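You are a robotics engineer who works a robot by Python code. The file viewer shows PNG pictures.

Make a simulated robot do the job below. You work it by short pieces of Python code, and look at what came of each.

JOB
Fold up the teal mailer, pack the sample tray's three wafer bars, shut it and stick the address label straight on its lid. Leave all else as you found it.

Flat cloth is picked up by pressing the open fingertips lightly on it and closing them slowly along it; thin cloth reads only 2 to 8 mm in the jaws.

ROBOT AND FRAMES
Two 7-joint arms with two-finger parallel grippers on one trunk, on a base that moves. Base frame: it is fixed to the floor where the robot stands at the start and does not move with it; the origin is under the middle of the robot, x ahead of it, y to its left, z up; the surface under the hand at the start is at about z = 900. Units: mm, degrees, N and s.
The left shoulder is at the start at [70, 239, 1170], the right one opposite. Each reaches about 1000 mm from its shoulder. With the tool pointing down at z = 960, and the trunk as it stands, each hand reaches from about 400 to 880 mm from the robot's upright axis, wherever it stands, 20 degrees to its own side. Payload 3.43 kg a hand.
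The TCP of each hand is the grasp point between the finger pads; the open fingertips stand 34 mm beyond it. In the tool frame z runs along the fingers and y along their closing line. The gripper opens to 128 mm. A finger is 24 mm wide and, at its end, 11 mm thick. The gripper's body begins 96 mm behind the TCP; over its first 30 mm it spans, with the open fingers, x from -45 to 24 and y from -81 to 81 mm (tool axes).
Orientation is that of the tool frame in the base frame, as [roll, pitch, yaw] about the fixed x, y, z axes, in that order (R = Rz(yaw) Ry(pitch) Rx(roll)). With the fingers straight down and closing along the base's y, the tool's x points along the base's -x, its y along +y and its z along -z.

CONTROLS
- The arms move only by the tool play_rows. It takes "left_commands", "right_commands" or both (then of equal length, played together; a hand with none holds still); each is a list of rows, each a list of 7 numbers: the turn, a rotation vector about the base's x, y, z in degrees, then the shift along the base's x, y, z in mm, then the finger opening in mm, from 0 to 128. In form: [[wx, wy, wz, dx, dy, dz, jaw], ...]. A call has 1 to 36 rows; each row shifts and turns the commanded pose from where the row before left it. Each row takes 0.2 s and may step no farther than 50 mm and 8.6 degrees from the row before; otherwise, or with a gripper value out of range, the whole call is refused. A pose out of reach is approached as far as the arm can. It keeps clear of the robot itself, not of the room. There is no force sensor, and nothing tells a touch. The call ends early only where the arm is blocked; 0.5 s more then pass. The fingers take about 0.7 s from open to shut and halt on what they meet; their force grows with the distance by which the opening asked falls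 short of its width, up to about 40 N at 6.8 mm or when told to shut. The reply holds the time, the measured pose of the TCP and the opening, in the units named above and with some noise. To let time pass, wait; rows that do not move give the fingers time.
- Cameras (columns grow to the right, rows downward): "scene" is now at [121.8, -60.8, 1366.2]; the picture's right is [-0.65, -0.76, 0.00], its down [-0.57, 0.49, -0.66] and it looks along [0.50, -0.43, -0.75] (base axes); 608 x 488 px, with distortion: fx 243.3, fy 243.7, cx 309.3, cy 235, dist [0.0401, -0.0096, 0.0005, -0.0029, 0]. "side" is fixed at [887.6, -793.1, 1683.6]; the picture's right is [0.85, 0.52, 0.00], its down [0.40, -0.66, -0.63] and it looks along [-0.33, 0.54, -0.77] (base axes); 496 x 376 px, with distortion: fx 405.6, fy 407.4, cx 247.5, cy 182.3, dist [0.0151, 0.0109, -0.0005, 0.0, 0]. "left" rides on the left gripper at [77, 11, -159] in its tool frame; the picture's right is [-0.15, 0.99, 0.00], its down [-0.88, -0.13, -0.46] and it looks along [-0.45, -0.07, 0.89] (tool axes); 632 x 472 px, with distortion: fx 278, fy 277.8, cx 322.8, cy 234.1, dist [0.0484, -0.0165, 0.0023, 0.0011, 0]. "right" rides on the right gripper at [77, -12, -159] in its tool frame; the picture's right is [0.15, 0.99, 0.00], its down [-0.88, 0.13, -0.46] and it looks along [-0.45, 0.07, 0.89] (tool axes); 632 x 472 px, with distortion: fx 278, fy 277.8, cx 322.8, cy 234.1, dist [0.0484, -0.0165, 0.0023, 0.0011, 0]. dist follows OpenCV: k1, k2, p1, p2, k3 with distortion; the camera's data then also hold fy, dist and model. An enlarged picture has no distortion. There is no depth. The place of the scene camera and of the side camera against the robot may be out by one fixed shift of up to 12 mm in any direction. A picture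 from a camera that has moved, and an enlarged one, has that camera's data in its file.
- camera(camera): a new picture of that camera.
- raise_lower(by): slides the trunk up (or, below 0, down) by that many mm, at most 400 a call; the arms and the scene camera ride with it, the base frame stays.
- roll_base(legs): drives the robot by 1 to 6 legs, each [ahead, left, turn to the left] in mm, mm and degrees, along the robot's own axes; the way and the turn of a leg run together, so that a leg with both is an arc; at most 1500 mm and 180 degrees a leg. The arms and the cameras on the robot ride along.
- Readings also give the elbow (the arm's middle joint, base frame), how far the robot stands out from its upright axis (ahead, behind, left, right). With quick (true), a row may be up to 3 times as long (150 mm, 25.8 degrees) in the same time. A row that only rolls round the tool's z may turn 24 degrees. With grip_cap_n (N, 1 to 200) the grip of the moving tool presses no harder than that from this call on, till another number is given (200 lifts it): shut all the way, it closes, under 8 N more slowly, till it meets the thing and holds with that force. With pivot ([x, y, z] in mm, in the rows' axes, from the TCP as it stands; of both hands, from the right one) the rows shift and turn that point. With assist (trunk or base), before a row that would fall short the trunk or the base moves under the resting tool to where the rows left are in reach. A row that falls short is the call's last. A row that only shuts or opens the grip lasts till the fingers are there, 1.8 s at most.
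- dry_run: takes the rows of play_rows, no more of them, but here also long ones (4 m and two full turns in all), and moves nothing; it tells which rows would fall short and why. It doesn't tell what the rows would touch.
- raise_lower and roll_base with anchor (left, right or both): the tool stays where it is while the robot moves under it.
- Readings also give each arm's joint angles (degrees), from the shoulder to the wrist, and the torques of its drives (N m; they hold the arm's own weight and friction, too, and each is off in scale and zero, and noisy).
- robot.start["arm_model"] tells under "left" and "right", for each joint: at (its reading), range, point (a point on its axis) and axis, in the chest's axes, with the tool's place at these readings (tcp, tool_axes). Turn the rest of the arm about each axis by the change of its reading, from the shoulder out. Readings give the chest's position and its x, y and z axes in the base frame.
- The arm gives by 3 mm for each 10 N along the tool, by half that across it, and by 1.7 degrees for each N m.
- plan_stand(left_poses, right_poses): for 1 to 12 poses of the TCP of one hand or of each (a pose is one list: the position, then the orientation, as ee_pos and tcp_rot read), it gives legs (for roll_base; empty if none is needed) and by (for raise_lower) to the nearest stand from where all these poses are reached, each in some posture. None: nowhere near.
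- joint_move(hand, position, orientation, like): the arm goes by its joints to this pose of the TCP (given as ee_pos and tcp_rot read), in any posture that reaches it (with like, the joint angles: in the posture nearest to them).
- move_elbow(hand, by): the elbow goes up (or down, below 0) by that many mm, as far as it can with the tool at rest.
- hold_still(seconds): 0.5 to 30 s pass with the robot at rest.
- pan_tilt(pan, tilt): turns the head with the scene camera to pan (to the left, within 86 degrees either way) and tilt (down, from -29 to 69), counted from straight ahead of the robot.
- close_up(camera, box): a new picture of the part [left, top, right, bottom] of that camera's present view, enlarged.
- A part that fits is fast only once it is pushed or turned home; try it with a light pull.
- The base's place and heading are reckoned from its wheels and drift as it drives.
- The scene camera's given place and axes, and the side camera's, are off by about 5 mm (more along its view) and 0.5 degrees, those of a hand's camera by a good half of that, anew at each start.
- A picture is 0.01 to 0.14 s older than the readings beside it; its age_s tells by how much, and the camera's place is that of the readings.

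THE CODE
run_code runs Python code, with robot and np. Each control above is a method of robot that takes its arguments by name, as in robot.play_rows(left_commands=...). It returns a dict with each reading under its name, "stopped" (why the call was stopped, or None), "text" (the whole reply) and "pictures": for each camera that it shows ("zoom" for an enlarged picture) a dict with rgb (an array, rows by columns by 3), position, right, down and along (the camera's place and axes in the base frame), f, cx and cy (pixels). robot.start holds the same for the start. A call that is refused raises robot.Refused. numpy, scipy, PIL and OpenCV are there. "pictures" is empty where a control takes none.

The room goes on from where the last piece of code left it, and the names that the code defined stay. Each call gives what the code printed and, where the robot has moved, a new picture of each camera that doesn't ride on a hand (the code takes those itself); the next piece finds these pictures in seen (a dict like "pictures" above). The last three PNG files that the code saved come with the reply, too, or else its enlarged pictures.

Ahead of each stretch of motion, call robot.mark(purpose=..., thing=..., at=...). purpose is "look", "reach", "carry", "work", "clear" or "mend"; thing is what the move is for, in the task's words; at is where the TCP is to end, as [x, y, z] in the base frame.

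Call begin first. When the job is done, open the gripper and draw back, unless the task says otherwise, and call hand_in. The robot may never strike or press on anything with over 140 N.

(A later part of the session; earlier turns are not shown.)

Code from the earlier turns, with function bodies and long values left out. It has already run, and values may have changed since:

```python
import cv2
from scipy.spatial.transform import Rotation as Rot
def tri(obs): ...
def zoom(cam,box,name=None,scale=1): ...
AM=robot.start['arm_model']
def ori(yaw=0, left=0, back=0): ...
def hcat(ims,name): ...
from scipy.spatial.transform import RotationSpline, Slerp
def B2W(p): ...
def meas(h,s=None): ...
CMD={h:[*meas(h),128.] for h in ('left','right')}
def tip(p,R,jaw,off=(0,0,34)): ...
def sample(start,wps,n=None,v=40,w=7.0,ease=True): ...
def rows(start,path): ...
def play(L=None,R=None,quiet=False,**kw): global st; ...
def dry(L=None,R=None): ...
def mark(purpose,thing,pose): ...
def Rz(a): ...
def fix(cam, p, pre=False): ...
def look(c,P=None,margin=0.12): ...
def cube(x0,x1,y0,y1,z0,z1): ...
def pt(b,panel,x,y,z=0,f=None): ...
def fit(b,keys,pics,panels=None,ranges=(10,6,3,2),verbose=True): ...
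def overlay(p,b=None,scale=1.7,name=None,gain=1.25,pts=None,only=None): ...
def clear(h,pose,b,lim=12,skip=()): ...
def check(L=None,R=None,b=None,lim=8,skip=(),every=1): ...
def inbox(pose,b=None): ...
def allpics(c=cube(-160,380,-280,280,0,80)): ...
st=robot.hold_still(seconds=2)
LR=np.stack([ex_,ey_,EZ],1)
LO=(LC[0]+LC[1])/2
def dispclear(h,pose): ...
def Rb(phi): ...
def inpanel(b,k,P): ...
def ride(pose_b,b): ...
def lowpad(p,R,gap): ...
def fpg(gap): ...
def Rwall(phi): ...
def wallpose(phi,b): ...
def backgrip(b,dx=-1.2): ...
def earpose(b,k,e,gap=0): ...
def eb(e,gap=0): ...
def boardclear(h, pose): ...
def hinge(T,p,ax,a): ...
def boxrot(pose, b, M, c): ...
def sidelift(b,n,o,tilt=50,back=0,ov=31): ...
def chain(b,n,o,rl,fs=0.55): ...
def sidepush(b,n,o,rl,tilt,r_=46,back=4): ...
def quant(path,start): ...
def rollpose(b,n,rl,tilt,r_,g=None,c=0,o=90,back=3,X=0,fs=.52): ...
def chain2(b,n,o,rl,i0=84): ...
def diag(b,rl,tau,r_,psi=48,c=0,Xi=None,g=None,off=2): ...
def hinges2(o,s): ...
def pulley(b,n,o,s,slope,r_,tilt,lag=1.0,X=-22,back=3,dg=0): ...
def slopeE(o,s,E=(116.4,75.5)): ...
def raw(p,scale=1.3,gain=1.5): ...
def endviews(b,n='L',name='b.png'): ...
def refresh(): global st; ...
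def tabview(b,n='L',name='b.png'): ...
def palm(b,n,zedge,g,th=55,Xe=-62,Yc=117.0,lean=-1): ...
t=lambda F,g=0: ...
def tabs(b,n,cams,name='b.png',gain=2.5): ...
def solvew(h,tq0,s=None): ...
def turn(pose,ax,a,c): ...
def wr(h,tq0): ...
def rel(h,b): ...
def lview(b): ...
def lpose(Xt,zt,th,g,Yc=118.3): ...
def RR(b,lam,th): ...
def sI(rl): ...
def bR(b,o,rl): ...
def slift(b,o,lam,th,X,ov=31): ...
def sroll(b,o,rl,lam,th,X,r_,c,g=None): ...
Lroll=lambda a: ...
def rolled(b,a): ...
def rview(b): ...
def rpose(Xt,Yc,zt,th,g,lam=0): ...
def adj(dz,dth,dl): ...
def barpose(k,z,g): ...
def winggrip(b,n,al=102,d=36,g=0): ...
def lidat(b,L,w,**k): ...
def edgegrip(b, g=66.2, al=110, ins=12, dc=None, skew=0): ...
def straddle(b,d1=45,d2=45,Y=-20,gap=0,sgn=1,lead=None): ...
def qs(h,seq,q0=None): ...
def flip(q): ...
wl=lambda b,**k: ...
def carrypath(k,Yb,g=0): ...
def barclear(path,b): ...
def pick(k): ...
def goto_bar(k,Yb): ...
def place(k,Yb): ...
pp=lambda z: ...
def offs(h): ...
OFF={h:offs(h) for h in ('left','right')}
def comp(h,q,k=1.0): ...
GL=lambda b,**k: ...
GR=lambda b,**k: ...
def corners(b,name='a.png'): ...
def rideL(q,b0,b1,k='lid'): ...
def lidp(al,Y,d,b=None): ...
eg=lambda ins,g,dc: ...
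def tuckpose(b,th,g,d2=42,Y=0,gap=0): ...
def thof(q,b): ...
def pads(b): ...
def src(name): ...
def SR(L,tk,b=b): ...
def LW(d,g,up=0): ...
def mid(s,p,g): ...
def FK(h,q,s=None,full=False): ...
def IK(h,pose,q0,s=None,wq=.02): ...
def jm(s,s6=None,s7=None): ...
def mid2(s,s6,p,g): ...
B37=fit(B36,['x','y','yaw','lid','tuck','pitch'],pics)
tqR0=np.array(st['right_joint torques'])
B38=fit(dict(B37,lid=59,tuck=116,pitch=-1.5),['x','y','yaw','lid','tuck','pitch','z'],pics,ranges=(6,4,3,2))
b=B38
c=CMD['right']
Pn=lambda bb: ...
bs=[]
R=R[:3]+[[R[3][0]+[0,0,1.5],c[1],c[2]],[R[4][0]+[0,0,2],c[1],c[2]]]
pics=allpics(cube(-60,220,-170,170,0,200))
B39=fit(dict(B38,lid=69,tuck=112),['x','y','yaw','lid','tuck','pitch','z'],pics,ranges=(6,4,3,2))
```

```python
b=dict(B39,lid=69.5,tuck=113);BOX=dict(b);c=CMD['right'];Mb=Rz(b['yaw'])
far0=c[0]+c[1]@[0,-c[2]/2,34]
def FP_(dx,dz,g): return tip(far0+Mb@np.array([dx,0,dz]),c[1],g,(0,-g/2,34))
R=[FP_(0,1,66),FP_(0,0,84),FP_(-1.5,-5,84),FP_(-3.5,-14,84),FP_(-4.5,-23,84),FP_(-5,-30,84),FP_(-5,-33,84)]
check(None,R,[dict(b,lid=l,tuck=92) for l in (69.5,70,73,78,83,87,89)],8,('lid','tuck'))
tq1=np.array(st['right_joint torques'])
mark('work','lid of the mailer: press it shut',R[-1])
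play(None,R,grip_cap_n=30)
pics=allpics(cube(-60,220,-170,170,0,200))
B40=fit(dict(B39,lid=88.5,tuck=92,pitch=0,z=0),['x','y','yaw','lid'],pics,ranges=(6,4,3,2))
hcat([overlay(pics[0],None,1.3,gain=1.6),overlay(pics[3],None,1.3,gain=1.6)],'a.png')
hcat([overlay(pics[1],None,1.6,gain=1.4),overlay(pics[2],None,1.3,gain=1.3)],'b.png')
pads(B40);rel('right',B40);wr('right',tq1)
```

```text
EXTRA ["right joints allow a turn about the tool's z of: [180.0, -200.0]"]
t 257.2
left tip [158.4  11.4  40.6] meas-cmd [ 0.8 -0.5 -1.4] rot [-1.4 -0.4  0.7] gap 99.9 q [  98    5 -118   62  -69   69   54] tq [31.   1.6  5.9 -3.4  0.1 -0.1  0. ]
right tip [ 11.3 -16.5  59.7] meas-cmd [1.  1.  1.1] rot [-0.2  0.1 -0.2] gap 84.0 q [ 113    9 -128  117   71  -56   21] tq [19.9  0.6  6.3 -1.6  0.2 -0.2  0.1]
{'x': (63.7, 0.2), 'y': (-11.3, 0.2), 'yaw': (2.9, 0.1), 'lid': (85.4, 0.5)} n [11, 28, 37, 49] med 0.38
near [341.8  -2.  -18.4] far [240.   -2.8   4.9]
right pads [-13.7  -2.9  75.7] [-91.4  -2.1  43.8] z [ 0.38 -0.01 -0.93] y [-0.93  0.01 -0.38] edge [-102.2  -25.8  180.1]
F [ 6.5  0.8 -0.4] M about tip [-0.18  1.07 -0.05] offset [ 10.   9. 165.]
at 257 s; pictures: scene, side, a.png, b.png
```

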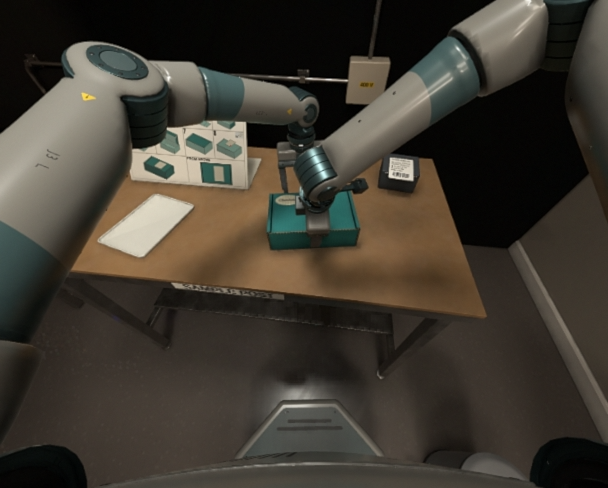

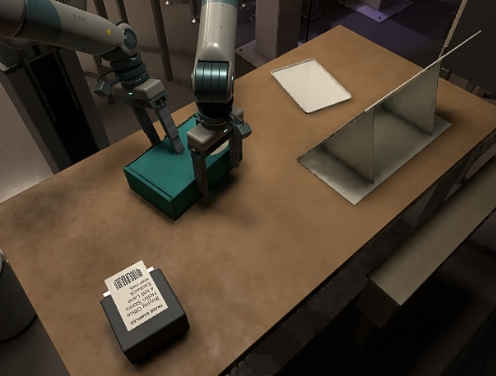

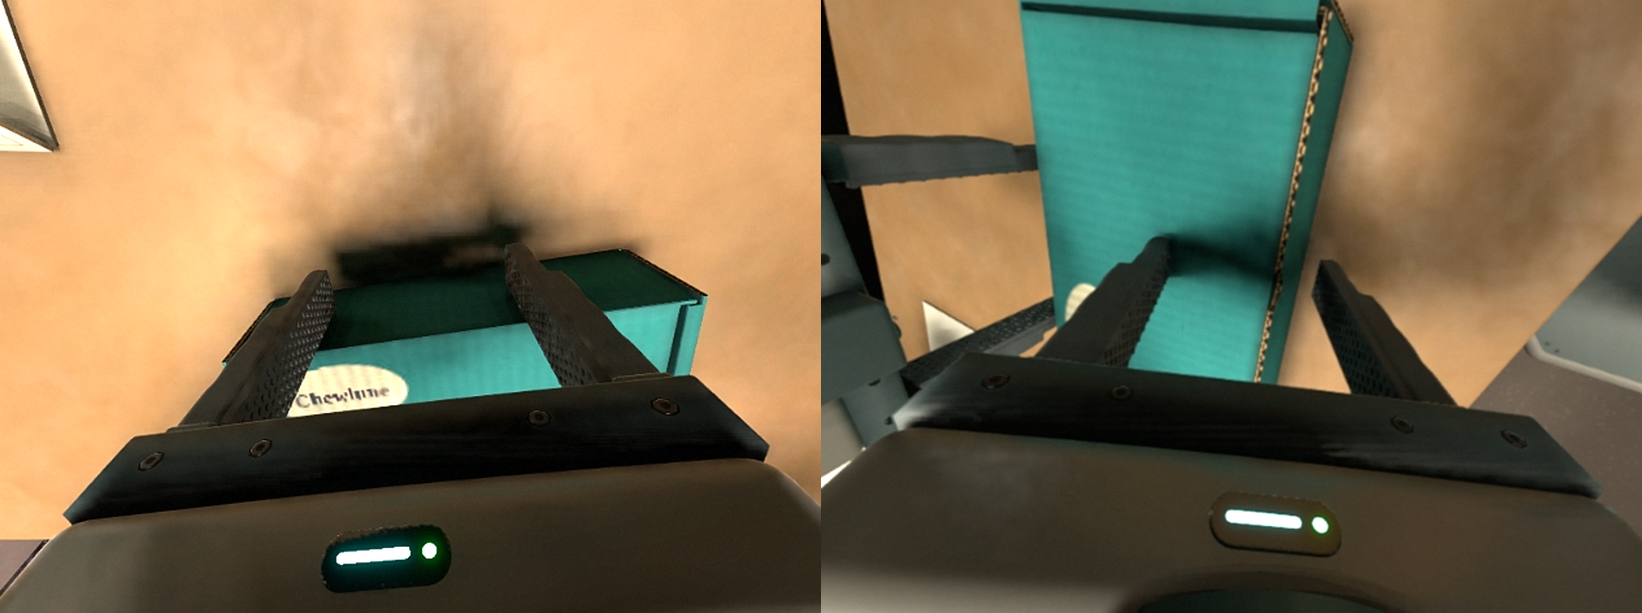

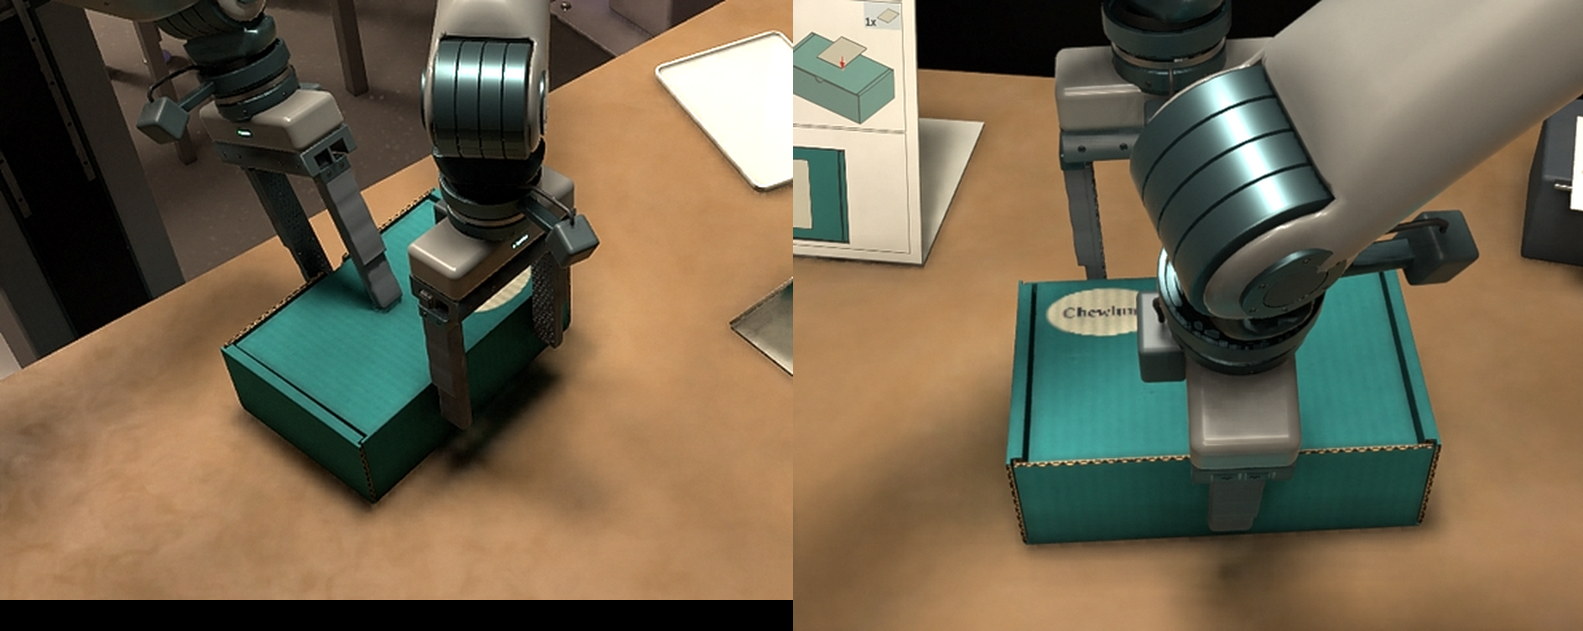

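```python
print(LO,LR);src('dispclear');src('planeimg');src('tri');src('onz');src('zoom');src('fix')
DP=np.array([LO+LR@np.array(v,float) for v in cube(-20,150,-70,70,-75,10)]) if False else cube(180,350,-380,-230,0,90)
z1=look('side',DP,0.05);z2=look('scene',DP,0.05)
hcat([raw(z1,1.8,1.3),raw(z2,1.4,1.2)],'a.png')
z3=fix('scene',zoom('scene',[135,125,255,195]));raw(z3,2,1.1).save('b.png')
```

```text
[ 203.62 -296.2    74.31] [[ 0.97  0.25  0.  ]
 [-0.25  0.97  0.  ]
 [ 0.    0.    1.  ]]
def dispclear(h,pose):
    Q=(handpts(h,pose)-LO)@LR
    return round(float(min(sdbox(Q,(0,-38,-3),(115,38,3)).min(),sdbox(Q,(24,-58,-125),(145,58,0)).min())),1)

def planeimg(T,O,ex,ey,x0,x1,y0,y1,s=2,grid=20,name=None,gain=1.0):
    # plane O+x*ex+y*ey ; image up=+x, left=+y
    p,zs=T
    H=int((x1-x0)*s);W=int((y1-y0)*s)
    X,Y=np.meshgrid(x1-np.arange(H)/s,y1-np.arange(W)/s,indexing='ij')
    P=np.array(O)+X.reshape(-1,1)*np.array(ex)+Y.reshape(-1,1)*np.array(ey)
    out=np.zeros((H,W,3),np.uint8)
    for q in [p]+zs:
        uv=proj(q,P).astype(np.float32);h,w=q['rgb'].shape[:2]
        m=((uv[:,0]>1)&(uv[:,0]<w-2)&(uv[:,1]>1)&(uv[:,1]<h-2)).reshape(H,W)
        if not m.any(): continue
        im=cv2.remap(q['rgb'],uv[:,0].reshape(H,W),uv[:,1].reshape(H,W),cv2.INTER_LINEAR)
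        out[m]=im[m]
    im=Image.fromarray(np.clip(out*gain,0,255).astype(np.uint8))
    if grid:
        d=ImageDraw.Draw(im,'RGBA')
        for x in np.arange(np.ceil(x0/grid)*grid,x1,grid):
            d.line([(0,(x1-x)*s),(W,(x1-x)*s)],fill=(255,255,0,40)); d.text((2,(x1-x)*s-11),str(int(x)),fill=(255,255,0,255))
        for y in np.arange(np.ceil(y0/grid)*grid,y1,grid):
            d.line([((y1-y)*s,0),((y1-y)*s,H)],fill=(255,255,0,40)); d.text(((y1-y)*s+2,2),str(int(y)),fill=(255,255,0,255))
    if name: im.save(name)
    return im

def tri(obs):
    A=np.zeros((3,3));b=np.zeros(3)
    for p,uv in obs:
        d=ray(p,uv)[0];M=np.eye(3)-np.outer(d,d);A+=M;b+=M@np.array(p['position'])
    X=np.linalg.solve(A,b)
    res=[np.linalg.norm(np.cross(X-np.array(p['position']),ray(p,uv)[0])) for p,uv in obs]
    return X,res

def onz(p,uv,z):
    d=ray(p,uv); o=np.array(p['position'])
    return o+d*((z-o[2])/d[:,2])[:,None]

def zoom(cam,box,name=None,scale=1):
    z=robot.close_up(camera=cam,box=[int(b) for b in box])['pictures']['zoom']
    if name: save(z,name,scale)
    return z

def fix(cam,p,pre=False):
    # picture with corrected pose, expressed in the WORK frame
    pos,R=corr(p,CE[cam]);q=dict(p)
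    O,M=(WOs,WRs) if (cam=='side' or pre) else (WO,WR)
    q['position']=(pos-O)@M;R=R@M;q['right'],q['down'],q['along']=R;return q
at 257 s; pictures: a.png, b.png
```

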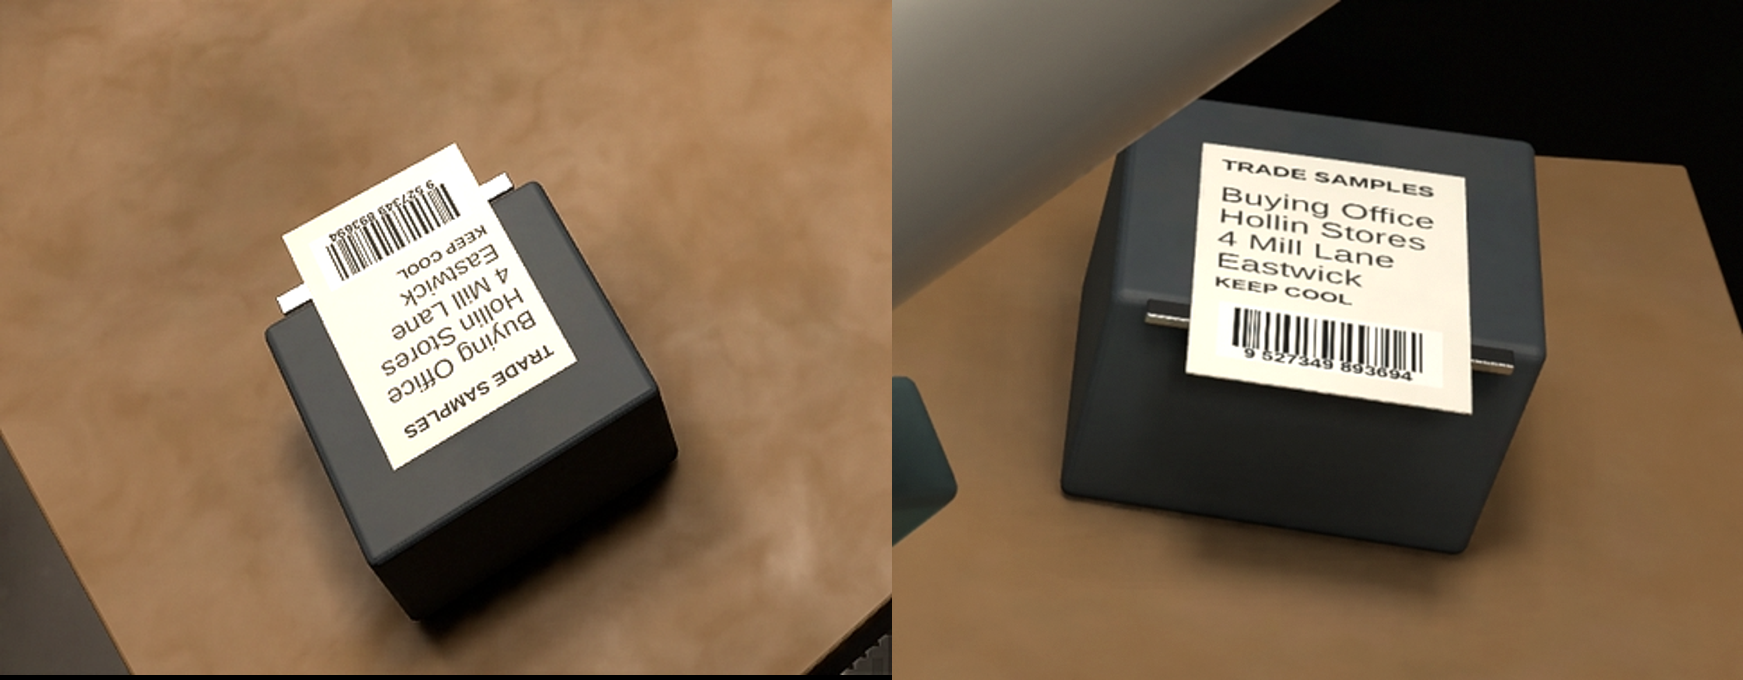

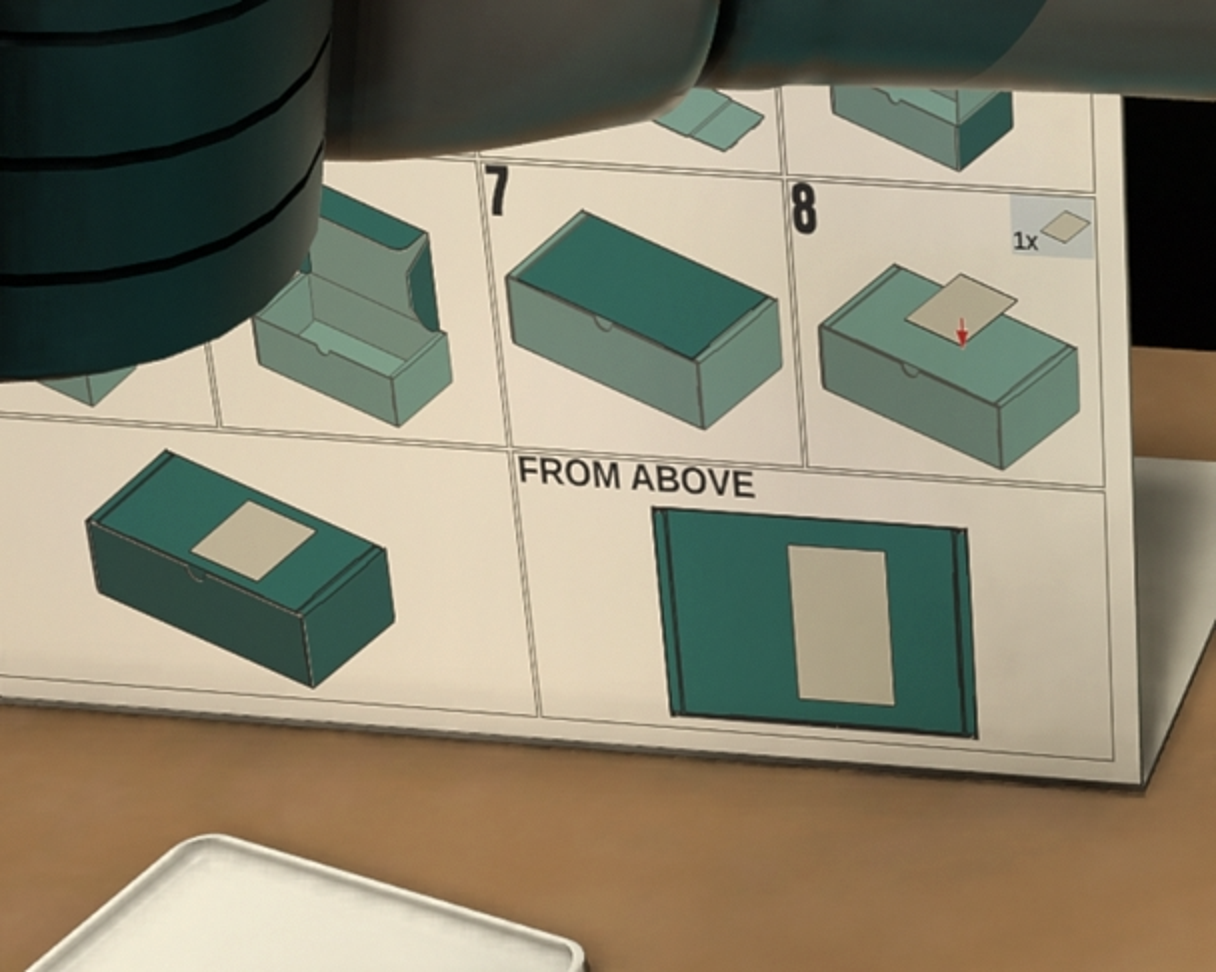

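```python
Hm=cv2.getPerspectiveTransform(np.float32([[653,508],[968,529],[977,738],[672,715]]),np.float32([[77.5,121],[77.5,-121],[-77.5,-121],[-77.5,121]]))
print(cv2.perspectiveTransform(np.float32([[[788,545],[886,551],[894,705],[799,698]]]),Hm).round(1))
s1=np.array([[457,143],[283,236],[394,470],[577,361]])/1.8; s2=(np.array([[1186,373],[1472,413],[1465,178],[1203,143]])-[892,0])/1.4
s1=s1-.5+.5/1.8;s2=s2-.5+.5/1.4
LC=[]
for a,c_ in zip(s1,s2):
    X,res=tri([(z1,a[None]),(z2,c_[None])]);LC.append(X);print(X.round(1),np.round(res,1),((X-LO)@LR).round(1))
# peel bar's ends
for a,c_ in (([510,173],[1146,314]),([276,300],[1513,364])):
    X,res=tri([(z1,np.array([a])/1.8),(z2,(np.array([c_])-[892,0])/1.4)]);print('bar',((X-LO)@LR).round(1),np.round(res,1))
def LP(x,z=0,th=85,g=28,y=0): return tip(LO+LR@np.array([x,y,z],float),LR@ori(90,0,th),g)
qr=np.array(st['right_joint angles'])
for nm,P in (('pre',LP(-30)),('pick',LP(17)),('pulled',LP(-60,25)),('stick',inbox(tip([-40,-22,90],ori(90,0,80),0),B40)),('back',inbox(tip([-100,-22,92],ori(90,0,80),10),B40))):
    q,e=IK('right',P,qr);print(nm,q.round(0),round(e,1),dispclear('right',P),clear('right',P,B40,25))
```

```text
[[[ 57.1  18. ]
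  [ 57.6 -57.4]
  [-57.  -56.9]
  [-57.   18. ]]]
[ 213.3 -259.1   73.5] [0.2 0.2] [ 0.2 38.4 -0.8]
[ 194.3 -332.8   74. ] [0. 0.] [  0.  -37.8  -0.3]
[ 304.2 -361.3   74.6] [0.4 0.4] [113.5 -38.3   0.3]
[ 323.2 -287.8   74.5] [0.3 0.3] [113.8  37.6   0.2]
bar [25.4 50.6 -1.1] [0.5 0.5]
bar [ 24.9 -49.8  -0.3] [0.5 0.5]
pre [  94.   27. -147.  111.   -6.  -96.   54.] 0.0 30.8 {'table': (18.9, 'body')}
pick [  95.   27. -147.  103.   -5.  -88.   54.] 0.0 8.2 {'table': (18.9, 'body')}
pulled [  97.   28. -147.  118.   -5. -101.   52.] 0.0 61.7 {}
stick [  97.   -5. -147.  129.   12. -115.   64.] 0.4 282.9 {'F': (8.2, 'f+'), 'lid': (-4.5, 'f+'), 'tuck': (-1.7, 'f+')}
back [ 102.  -14. -147.  137.   28. -115.   77.] 21.9 323.3 {}
at 257 s; pictures: none, as the robot has not moved
```

```python
def sols(h,P,n=40,s=None):
    rs=np.random.RandomState(0);rg=np.array(AM[h]['range']);out=[]
    for i in range(n):
        q,e=IK(h,P,rs.uniform(rg[:,0],rg[:,1]),s,wq=.002)
        if e<1: out.append((FK(h,q,s,full=True)[2][3],q,np.min(np.minimum(q-rg[:,0],rg[:,1]-q))))
    out.sort(key=lambda o:o[0][2])
    for el,q,m in out[::max(1,len(out)//14)]: print('  elbow',el.round(0),q.round(0),round(m))
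stick=inbox(tip([-40,-19.5,90],ori(90,0,80),0),B40);back=inbox(tip([-85,-19.5,92],ori(90,0,80),10),B40)
print('stick');sols('right',stick);print('pick');sols('right',LP(17))
print(B2W(st['right_elbow']))
```

```text
stick
  elbow [-461. -214.  -57.] [  1.  -1. -37. 129. 140.  60. 120.] 15
  elbow [-445. -235.  -56.] [  4.   2. -40. 129. -41. -63. -56.] 15
  elbow [-443. -237.  -56.] [  4.   2. -40. 129. -41. -63. -56.] 15
  elbow [-416. -267.  -50.] [  8.   7. -45. 129. 138.  68. 130.] 15
  elbow [-505. -146.  -49.] [ -5. -11. -29. 129. -36. -51. -74.] 12
  elbow [-395. -286.  -44.] [ 11.   9. -49. 129. 138.  71. 134.] 15
  elbow [-370. -308.  -34.] [ 15.  12. -53. 129. -42. -75. -41.] 15
  elbow [-530.  -92.  -31.] [ -9. -19. -23. 129. 150.  45.  94.] 4
  elbow [-541.  -63.  -19.] [-11. -23. -20. 129. -26. -42. -93.] 0
  elbow [-541.  -63.  -19.] [-11. -23. -20. 129. -26. -42. -93.] 0
  elbow [-541.  -63.  -19.] [-11. -23. -20. 129. -26. -42. -93.] 0
  elbow [-541.  -63.  -19.] [-11. -23. -20. 129. -26. -42. -93.] 0
  elbow [-303. -351.    4.] [ 26.  19. -66. 129. 140.  85. 151.] 15
  elbow [-260. -368.   36.] [ 34.  22. -75. 129. -38. -91. -22.] 15
  elbow [-229. -376.   64.] [ 41.  23. -82. 129. -36. -96. -16.] 15
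  elbow [-225. -377.   68.] [ 41.  23. -83. 129. -35. -96. -15.] 15
  elbow [-178. -378.  118.] [  52.   23.  -95.  129.  -31. -103.   -5.] 12
  elbow [-154. -373.  149.] [  58.   22. -101.  129.  -28. -106.    2.] 9
  elbow [-132. -364.  180.] [  64.   21. -108.  129.  156.  109. -172.] 0
  elbow [ -99. -335.  240.] [  74.   17. -119.  129.  164.  114. -159.] 0
  elbow [ -99. -335.  240.] [  74.   17. -119.  129.  164.  114. -159.] 0
  elbow [ -89. -322.  262.] [  78.   15. -123.  129.  -13. -115.   26.] 0
  elbow [ -89. -322.  262.] [  78.   15. -123.  129.  -13. -115.   26.] 0
pick
  elbow [-351. -263.  -33.] [ 16.   3.  -4. 103. -28. -38. -61.] 26
  elbow [-350. -275.  -32.] [ 16.   5.  -6. 103. -29. -39. -58.] 28
  elbow [-348. -293.  -29.] [ 16.   8.  -9. 103. 149.  41. 126.] 15
  elbow [-348. -165.  -25.] [ 16. -11.  11. 103. -15. -32. -90.] 12
  elbow [-342. -332.  -20.] [ 17.  13. -15. 103. -33. -45. -44.] 36
  elbow [-341. -126.  -13.] [  18.  -17.   17.  103.   -7.  -30. -104.] 6
  elbow [-336. -357.  -10.] [ 19.  17. -20. 103. -34. -48. -39.] 40
  elbow [-335. -102.   -2.] [  19.  -21.   22.  103.   -2.  -30. -114.] 2
  elbow [-327. -387.    4.] [ 21.  22. -26. 103. -35. -51. -32.] 41
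  elbow [-330.  -86.    6.] [  20.  -23.   25.  103.    2.  -30. -121.] 0
  elbow [-330.  -86.    6.] [  20.  -23.   25.  103.    2.  -30. -121.] 0
  elbow [-317. -414.   21.] [ 23.  26. -32. 103. 145.  55. 154.] 18
  elbow [-308. -432.   35.] [ 26.  29. -37. 103. 145.  57. 159.] 13
  elbow [-275. -477.   89.] [ 35.  37. -54. 103. 147.  65. 172.] 0
  elbow [-257. -493.  119.] [ 41.  40. -63. 103. -31. -69.  -2.] 41
  elbow [-251. -497.  130.] [ 44.  41. -67. 103. -30. -70.   1.] 41
  elbow [-236. -504.  155.] [ 49.  42. -75. 103. -29. -73.   6.] 41
  elbow [-218. -509.  185.] [ 56.  43. -85. 103. -27. -76.  11.] 39
  elbow [-160. -492.  281.] [  78.   40. -117.  103.  -18.  -84.   31.] 30
  elbow [-151. -484.  297.] [  81.   38. -122.  103.  164.   85. -146.] 0
  elbow [-151. -484.  297.] [  81.   38. -122.  103.  164.   85. -146.] 0
  elbow [-147. -480.  304.] [  82.   38. -124.  103.  -15.  -85.   36.] 23
[ -98.4  -287.01  522.4 ]
at 257 s; pictures: none, as the robot has not moved
```

```python
b=dict(B40,lid=89.5,tuck=90);BOX=dict(b);c=CMD['right'];Mb=Rz(b['yaw'])
pre=LP(-28)
def midr(s,p,g): return tip(p,Slerp([0,1],Rot.from_matrix([c[1],pre[1]]))(s).as_matrix(),g)
t0=c[0]+34*c[1][:,2];tp_=pre[0]+34*pre[1][:,2];print(t0,tp_)
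wps=[midr(0.0,t0+[-6,0,20],84),midr(.12,t0+[-6,-22,58],80),midr(.45,[50,-135,135],55),midr(.8,[125,-245,108],32),midr(.97,tp_+[-16,2,6],30),[pre[0],pre[1],30]]
R=quant(sample(c,wps,v=42,w=7.4),c[2]);print(len(R))
check(None,R,b,12);print([dispclear('right',q) for q in R][-6:])
def drylong(h,path):
    t=robot.dry_run(**{h+'_commands':rows(CMD[h],path)})['text'];print('\n'.join(l for l in t.split('\n') if l.split(':')[0] not in robot.start))
pul=LP(-75,12,g=0)
above=inbox(tip([-40,-19.5,125],ori(90,0,80),0),b)
drylong('right',R+[LP(17),LP(17,g=0),pul,above,stick,back])
```

```text
[ 10.36 -17.39  58.66] [ 176.48 -289.3    74.31]
12
[160.8, 130.1, 101.0, 72.3, 44.8, 29.2]
every row is in reach
at 257 s; pictures: scene, side
```

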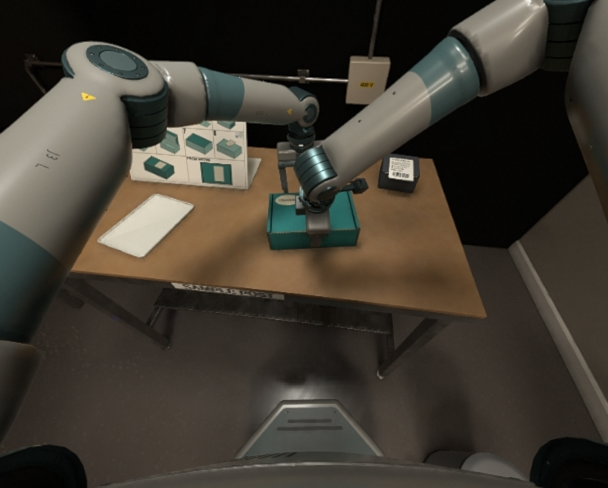

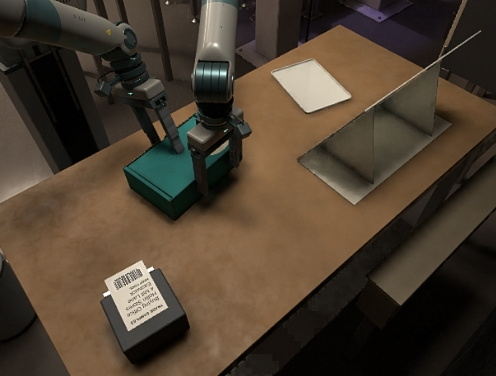

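```python
cl=CMD['left'];tl=cl[0]+34*cl[1][:,2]
hov=inbox(tip([52,-19.5,140],ori(180,0,0),100),b)
R=quant(sample(c,wps,n=14),c[2])
L=quant(sample(cl,[tip(tl+[2,-2,50],cl[1],100),tip(tl+[-10,-14,86],hov[1],100),hov],n=9),cl[2])
L=[list(cl)]*3+L+[L[-1]]*2
check(L,R,b,12);dry(L,R)
mark('reach','address label: its free end on the dispenser',R[-1])
play(L,R,grip_cap_n=200)
print(B2W(st['right_elbow']))
pics=allpics(cube(-40,170,-160,140,0,90))
B41=fit(dict(B40,lid=88.5,tuck=91),['x','y','yaw','lid'],pics[:3],ranges=(6,4,3,2))
hcat([overlay(pics[0],B41,1.3,gain=1.2),overlay(pics[3],None,1.3,gain=1.3,pts=np.array(LC))],'a.png')
hcat([overlay(pics[1],None,1.6,gain=1.4),overlay(pics[2],None,1.3,gain=1.3)],'b.png')
```

```text
0 L {'B': (5.3, 'f+'), 'lid': (5.8, 'f+')} R {} hh 82.6
1 L {'B': (5.3, 'f+'), 'lid': (5.8, 'f+')} R {} hh 78.9
2 L {'B': (5.3, 'f+'), 'lid': (5.8, 'f+')} R {} hh 79.2
3 L {'B': (6.4, 'f+'), 'lid': (6.7, 'f+')} R {} hh 87.7
4 L {'B': (7.5, 'f+'), 'lid': (7.5, 'f+')} R {} hh 91.0
5 L {'B': (11.2, 'f+'), 'lid': (11.2, 'f+')} R {} hh 95.4
every row is in reach
EXTRA ["left joints allow a turn about the tool's z of: [230.0, -120.0]", "right joints allow a turn about the tool's z of: [250.0, -220.0]"]
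t 261.3
left tip [116.4 -27.7 139.3] meas-cmd [-0.4  1.2 -0.7] rot [-1.3 -0.4  0.5] gap 99.9 q [ 108    5 -115   71  -65   74   62] tq [29.4  2.4  6.2 -4.4  0.  -0.   0. ]
right tip [ 175.8 -287.7   72.1] meas-cmd [-0.7  1.8 -1.9] rot [ 0.3  0.4 -0.3] gap 31.9 q [  80   38 -123  111  -16  -93   33] tq [21.2  1.5  8.4  1.  -0.8 -1.   0.1]
[-156.19 -486.22  292.2 ]
{'x': (63.9, 0.2), 'y': (-12.1, 0.3), 'yaw': (2.8, 0.1), 'lid': (131.2, 0.4)} n [57, 59, 50] med 0.8
at 261 s; pictures: scene, side, a.png, b.png
```

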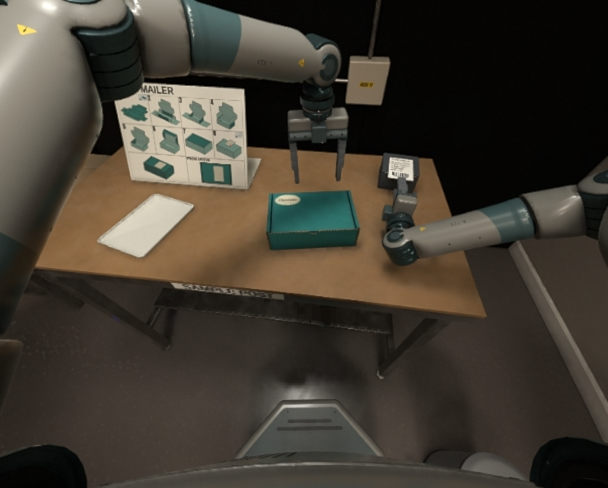

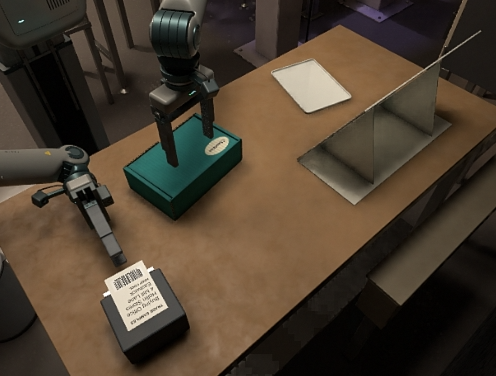

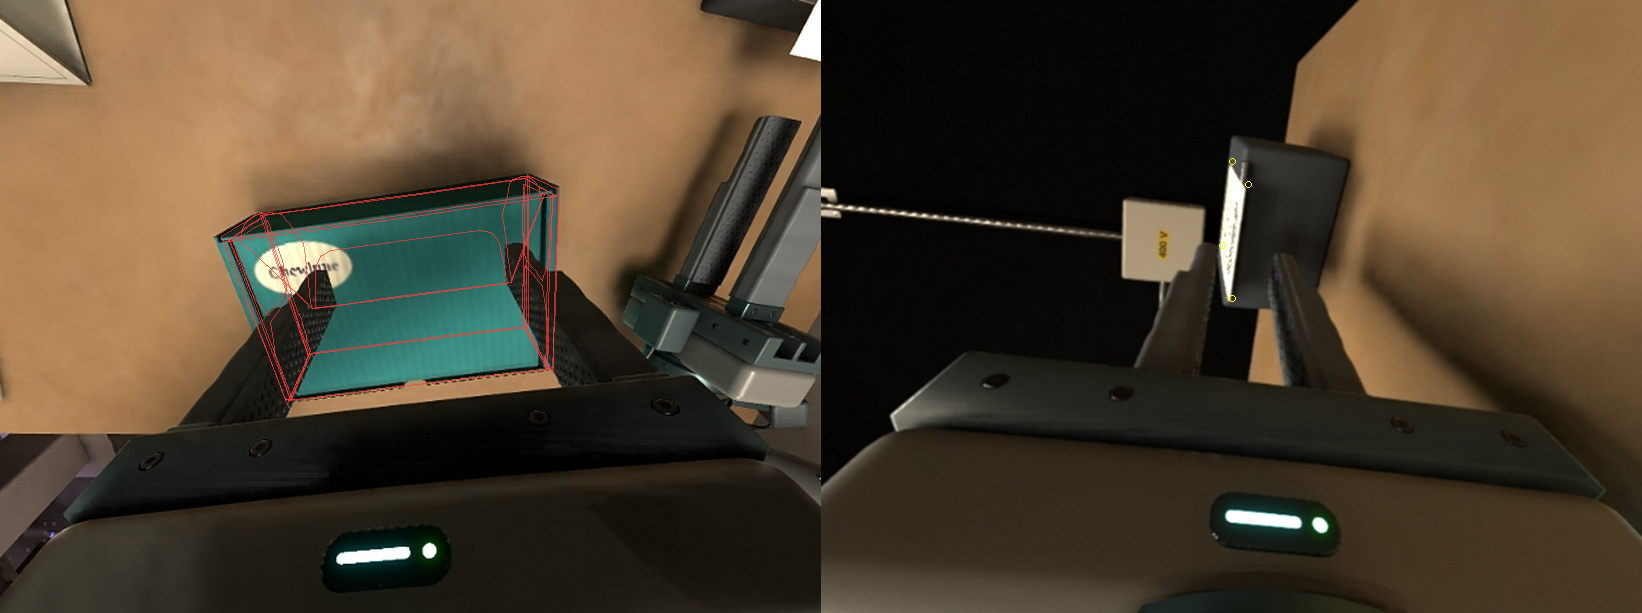

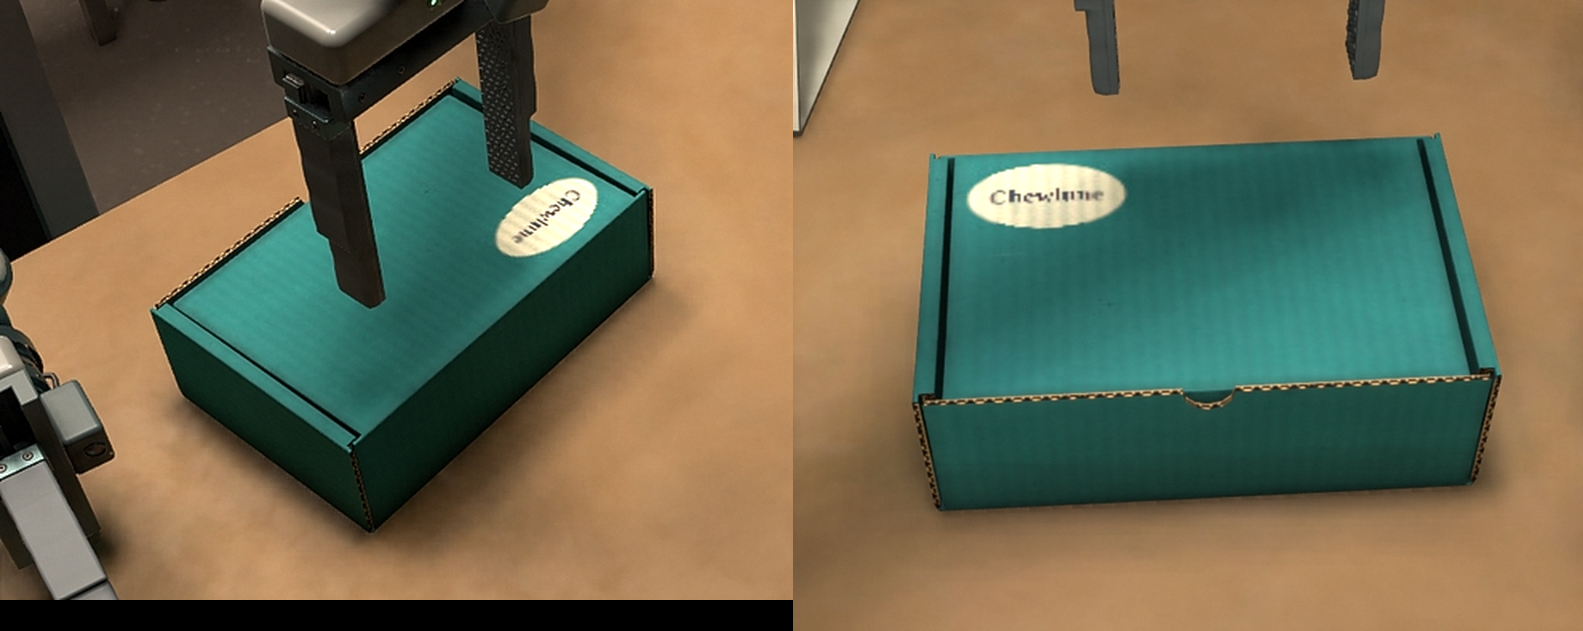

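```python
B41=fit(dict(B40,lid=89.5,tuck=90),['x','y','yaw'],pics[:3],ranges=(4,3,2));BOX=dict(B41)
m=meas('right');g_=st['right_finger_gap']
tips=np.array([m[0]+m[1]@[sx,sy*g_/2,34] for sx in (-12,12) for sy in (-1,1)])
zr=look('right',np.vstack([LC,tips]),0.15)
overlay(zr,None,2,'a.png',gain=1.3,pts=np.vstack([LC,tips]));print(zr['rgb'].shape)
```

```text
{'x': (63.9, 0.2), 'y': (-12.2, 0.2), 'yaw': (2.6, 0.1)} n [49, 48, 51] med 0.7
(472, 632, 3)
at 261 s; pictures: a.png
```

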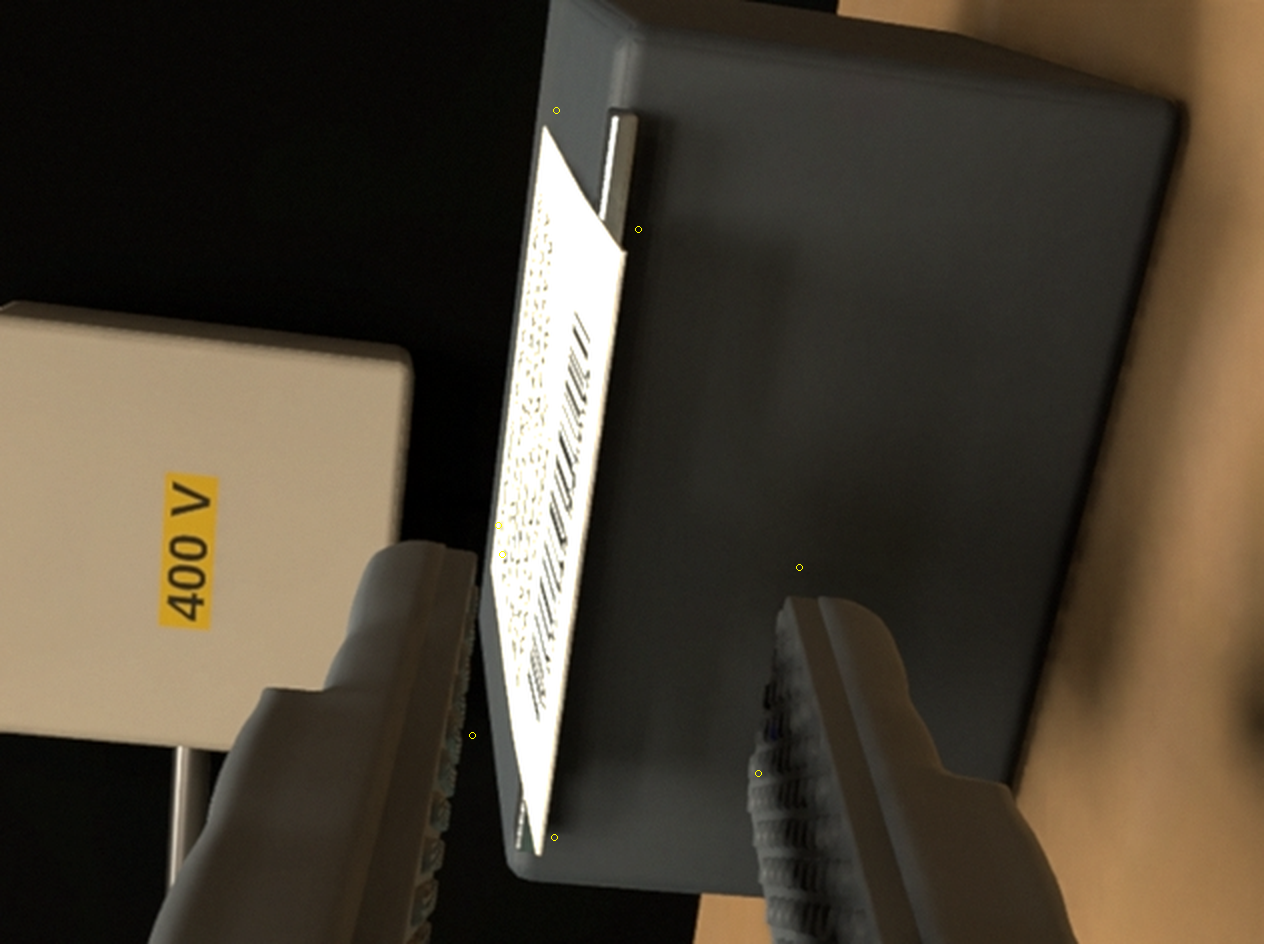

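```python
OFF['right']=offs('right');print(OFF['right'][0])
cr=lambda q:comp('right',q)
R=[cr(LP(-16,g=30)),cr(LP(2,g=30)),cr(LP(13,g=30)),cr(LP(16,g=30)),cr(LP(16,g=0))]
mark('reach','address label: pinch its free end',R[-1])
play(None,R)
m=meas('right');print((m[0]+34*m[1][:,2]-LO)@LR)
tq2=np.array(st['right_joint torques'])
zr=look('right',np.vstack([LC,tips]),0.15);z1=look('side',DP,0.05);z2=look('scene',DP,0.05)
hcat([raw(zr,1.2,1.3),raw(z1,1.4,1.3)],'a.png');raw(z2,1.4,1.2).save('b.png')
```

```text
[ 0.67 -1.79  1.87]
EXTRA ["right joints allow a turn about the tool's z of: [250.0, -220.0]"]
t 263.0
left tip [116.5 -27.8 139.7] meas-cmd [-0.3  1.2 -0.3] rot [-1.3 -0.4  0.5] gap 99.9 q [ 108    5 -115   71  -65   74   62] tq [29.2  2.2  6.2 -4.1  0.1 -0.   0. ]
right tip [ 220.5 -298.    77.7] meas-cmd [0.7 3.9 1.3] rot [ 0.2 -0.1 -0.1] gap 0.1 q [  82   38 -123  104  -16  -86   34] tq [20.4  1.1  7.4 -0.1 -0.2 -0.6  0. ]
[16.81  2.42  3.42]
at 263 s; pictures: scene, side, a.png, b.png
```

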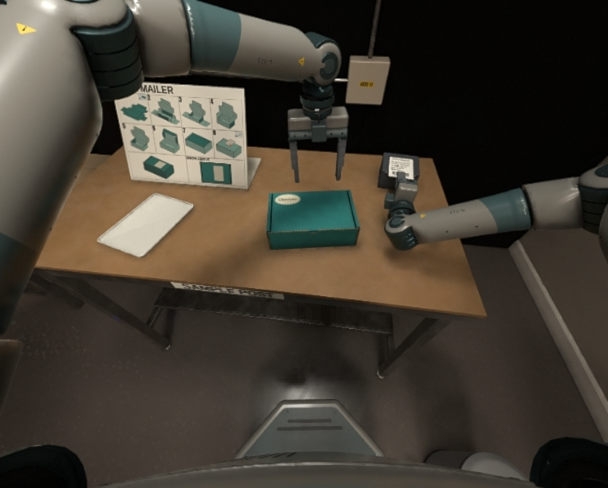

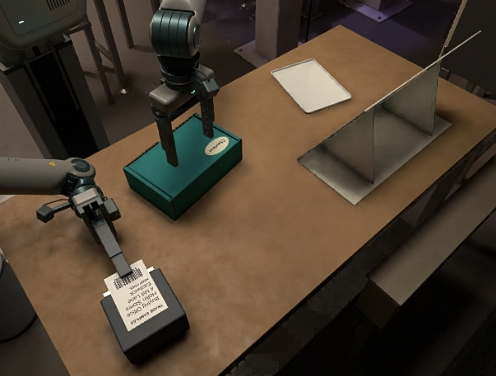

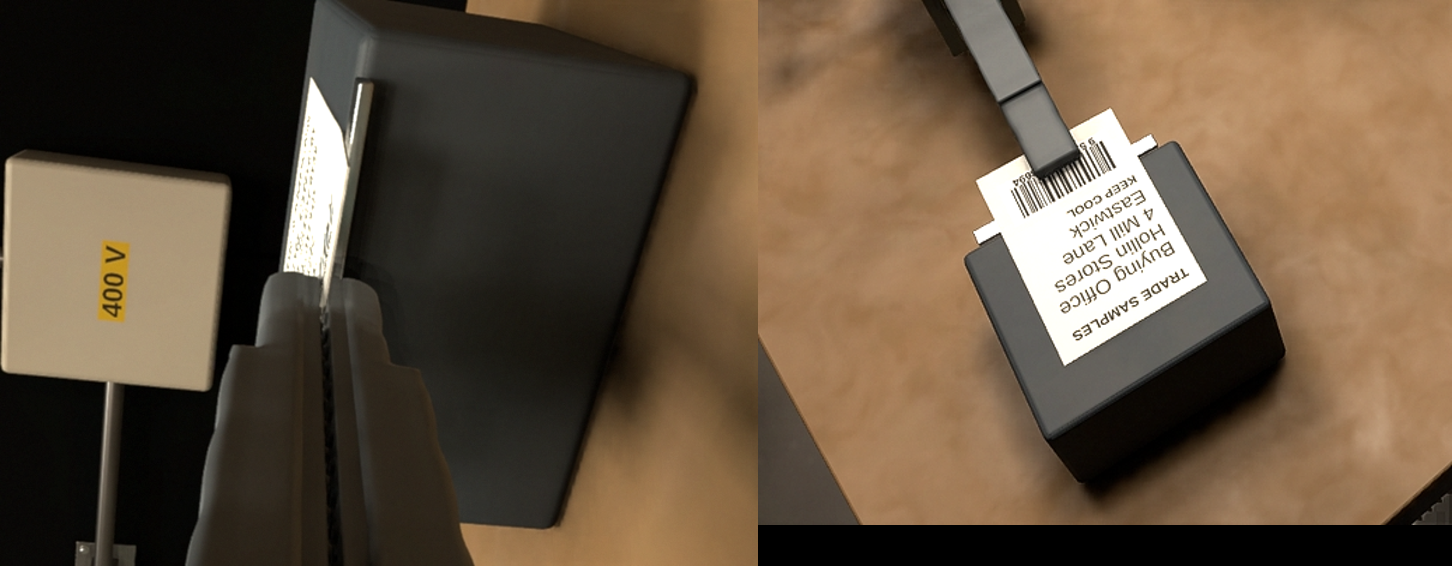

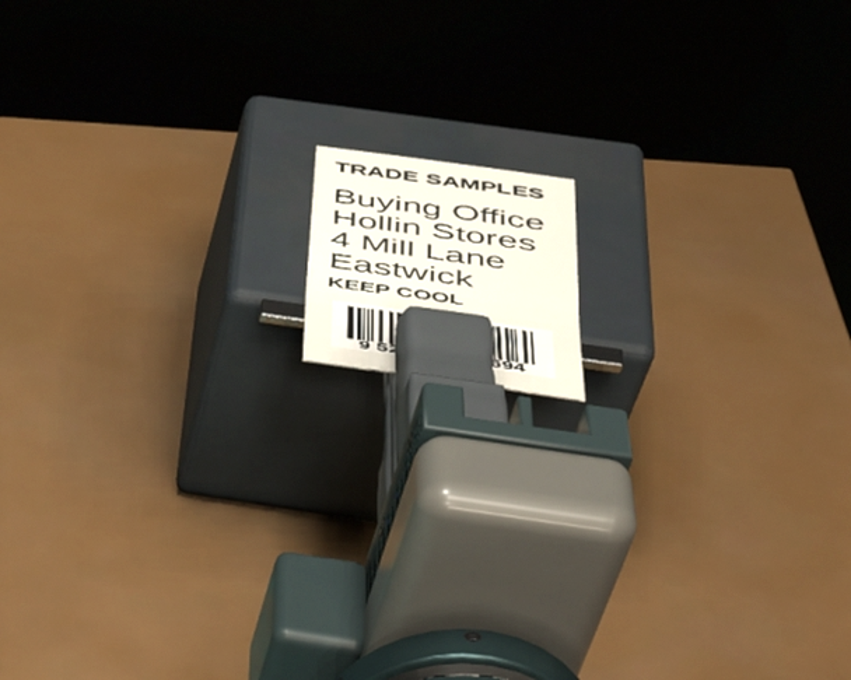

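```python
R=[cr(LP(x,z,g=0)) for x,z in ((14,2),(10,6),(4,11),(-3,16),(-8,19))]
mark('work','address label: peel it off the dispenser',R[-1])
play(None,R)
m=meas('right');print((m[0]+34*m[1][:,2]-LO)@LR);wr('right',tq2)
DP2=cube(150,350,-380,-220,0,110)
zr=look('right',np.vstack([LC,tips]),0.25);z1=look('side',DP2,0.05);z2=look('scene',DP2,0.05)
hcat([raw(zr,1.2,1.3),raw(z1,1.4,1.3)],'a.png');raw(z2,1.4,1.2).save('b.png')
```

```text
EXTRA ["right joints allow a turn about the tool's z of: [250.0, -220.0]"]
t 264.5
left tip [116.6 -27.9 139.5] meas-cmd [-0.2  1.1 -0.5] rot [-1.3 -0.4  0.5] gap 99.9 q [ 108    5 -115   71  -65   74   62] tq [29.1  2.3  6.2 -4.1  0.  -0.1  0. ]
right tip [ 198.1 -294.8   94.6] meas-cmd [ 1.5  1.1 -0.5] rot [ 0.2  0.5 -0. ] gap 0.1 q [  83   39 -123  110  -15  -89   33] tq [22.6  1.8  8.8  1.1 -0.8 -0.9 -0. ]
[-5.69  0.04 20.33]
F [ 4.2  1.6 -6.2] M about tip [-0.37 -0.91 -0.77] offset [-118.   94.  -55.]
at 264 s; pictures: scene, side, a.png, b.png
```

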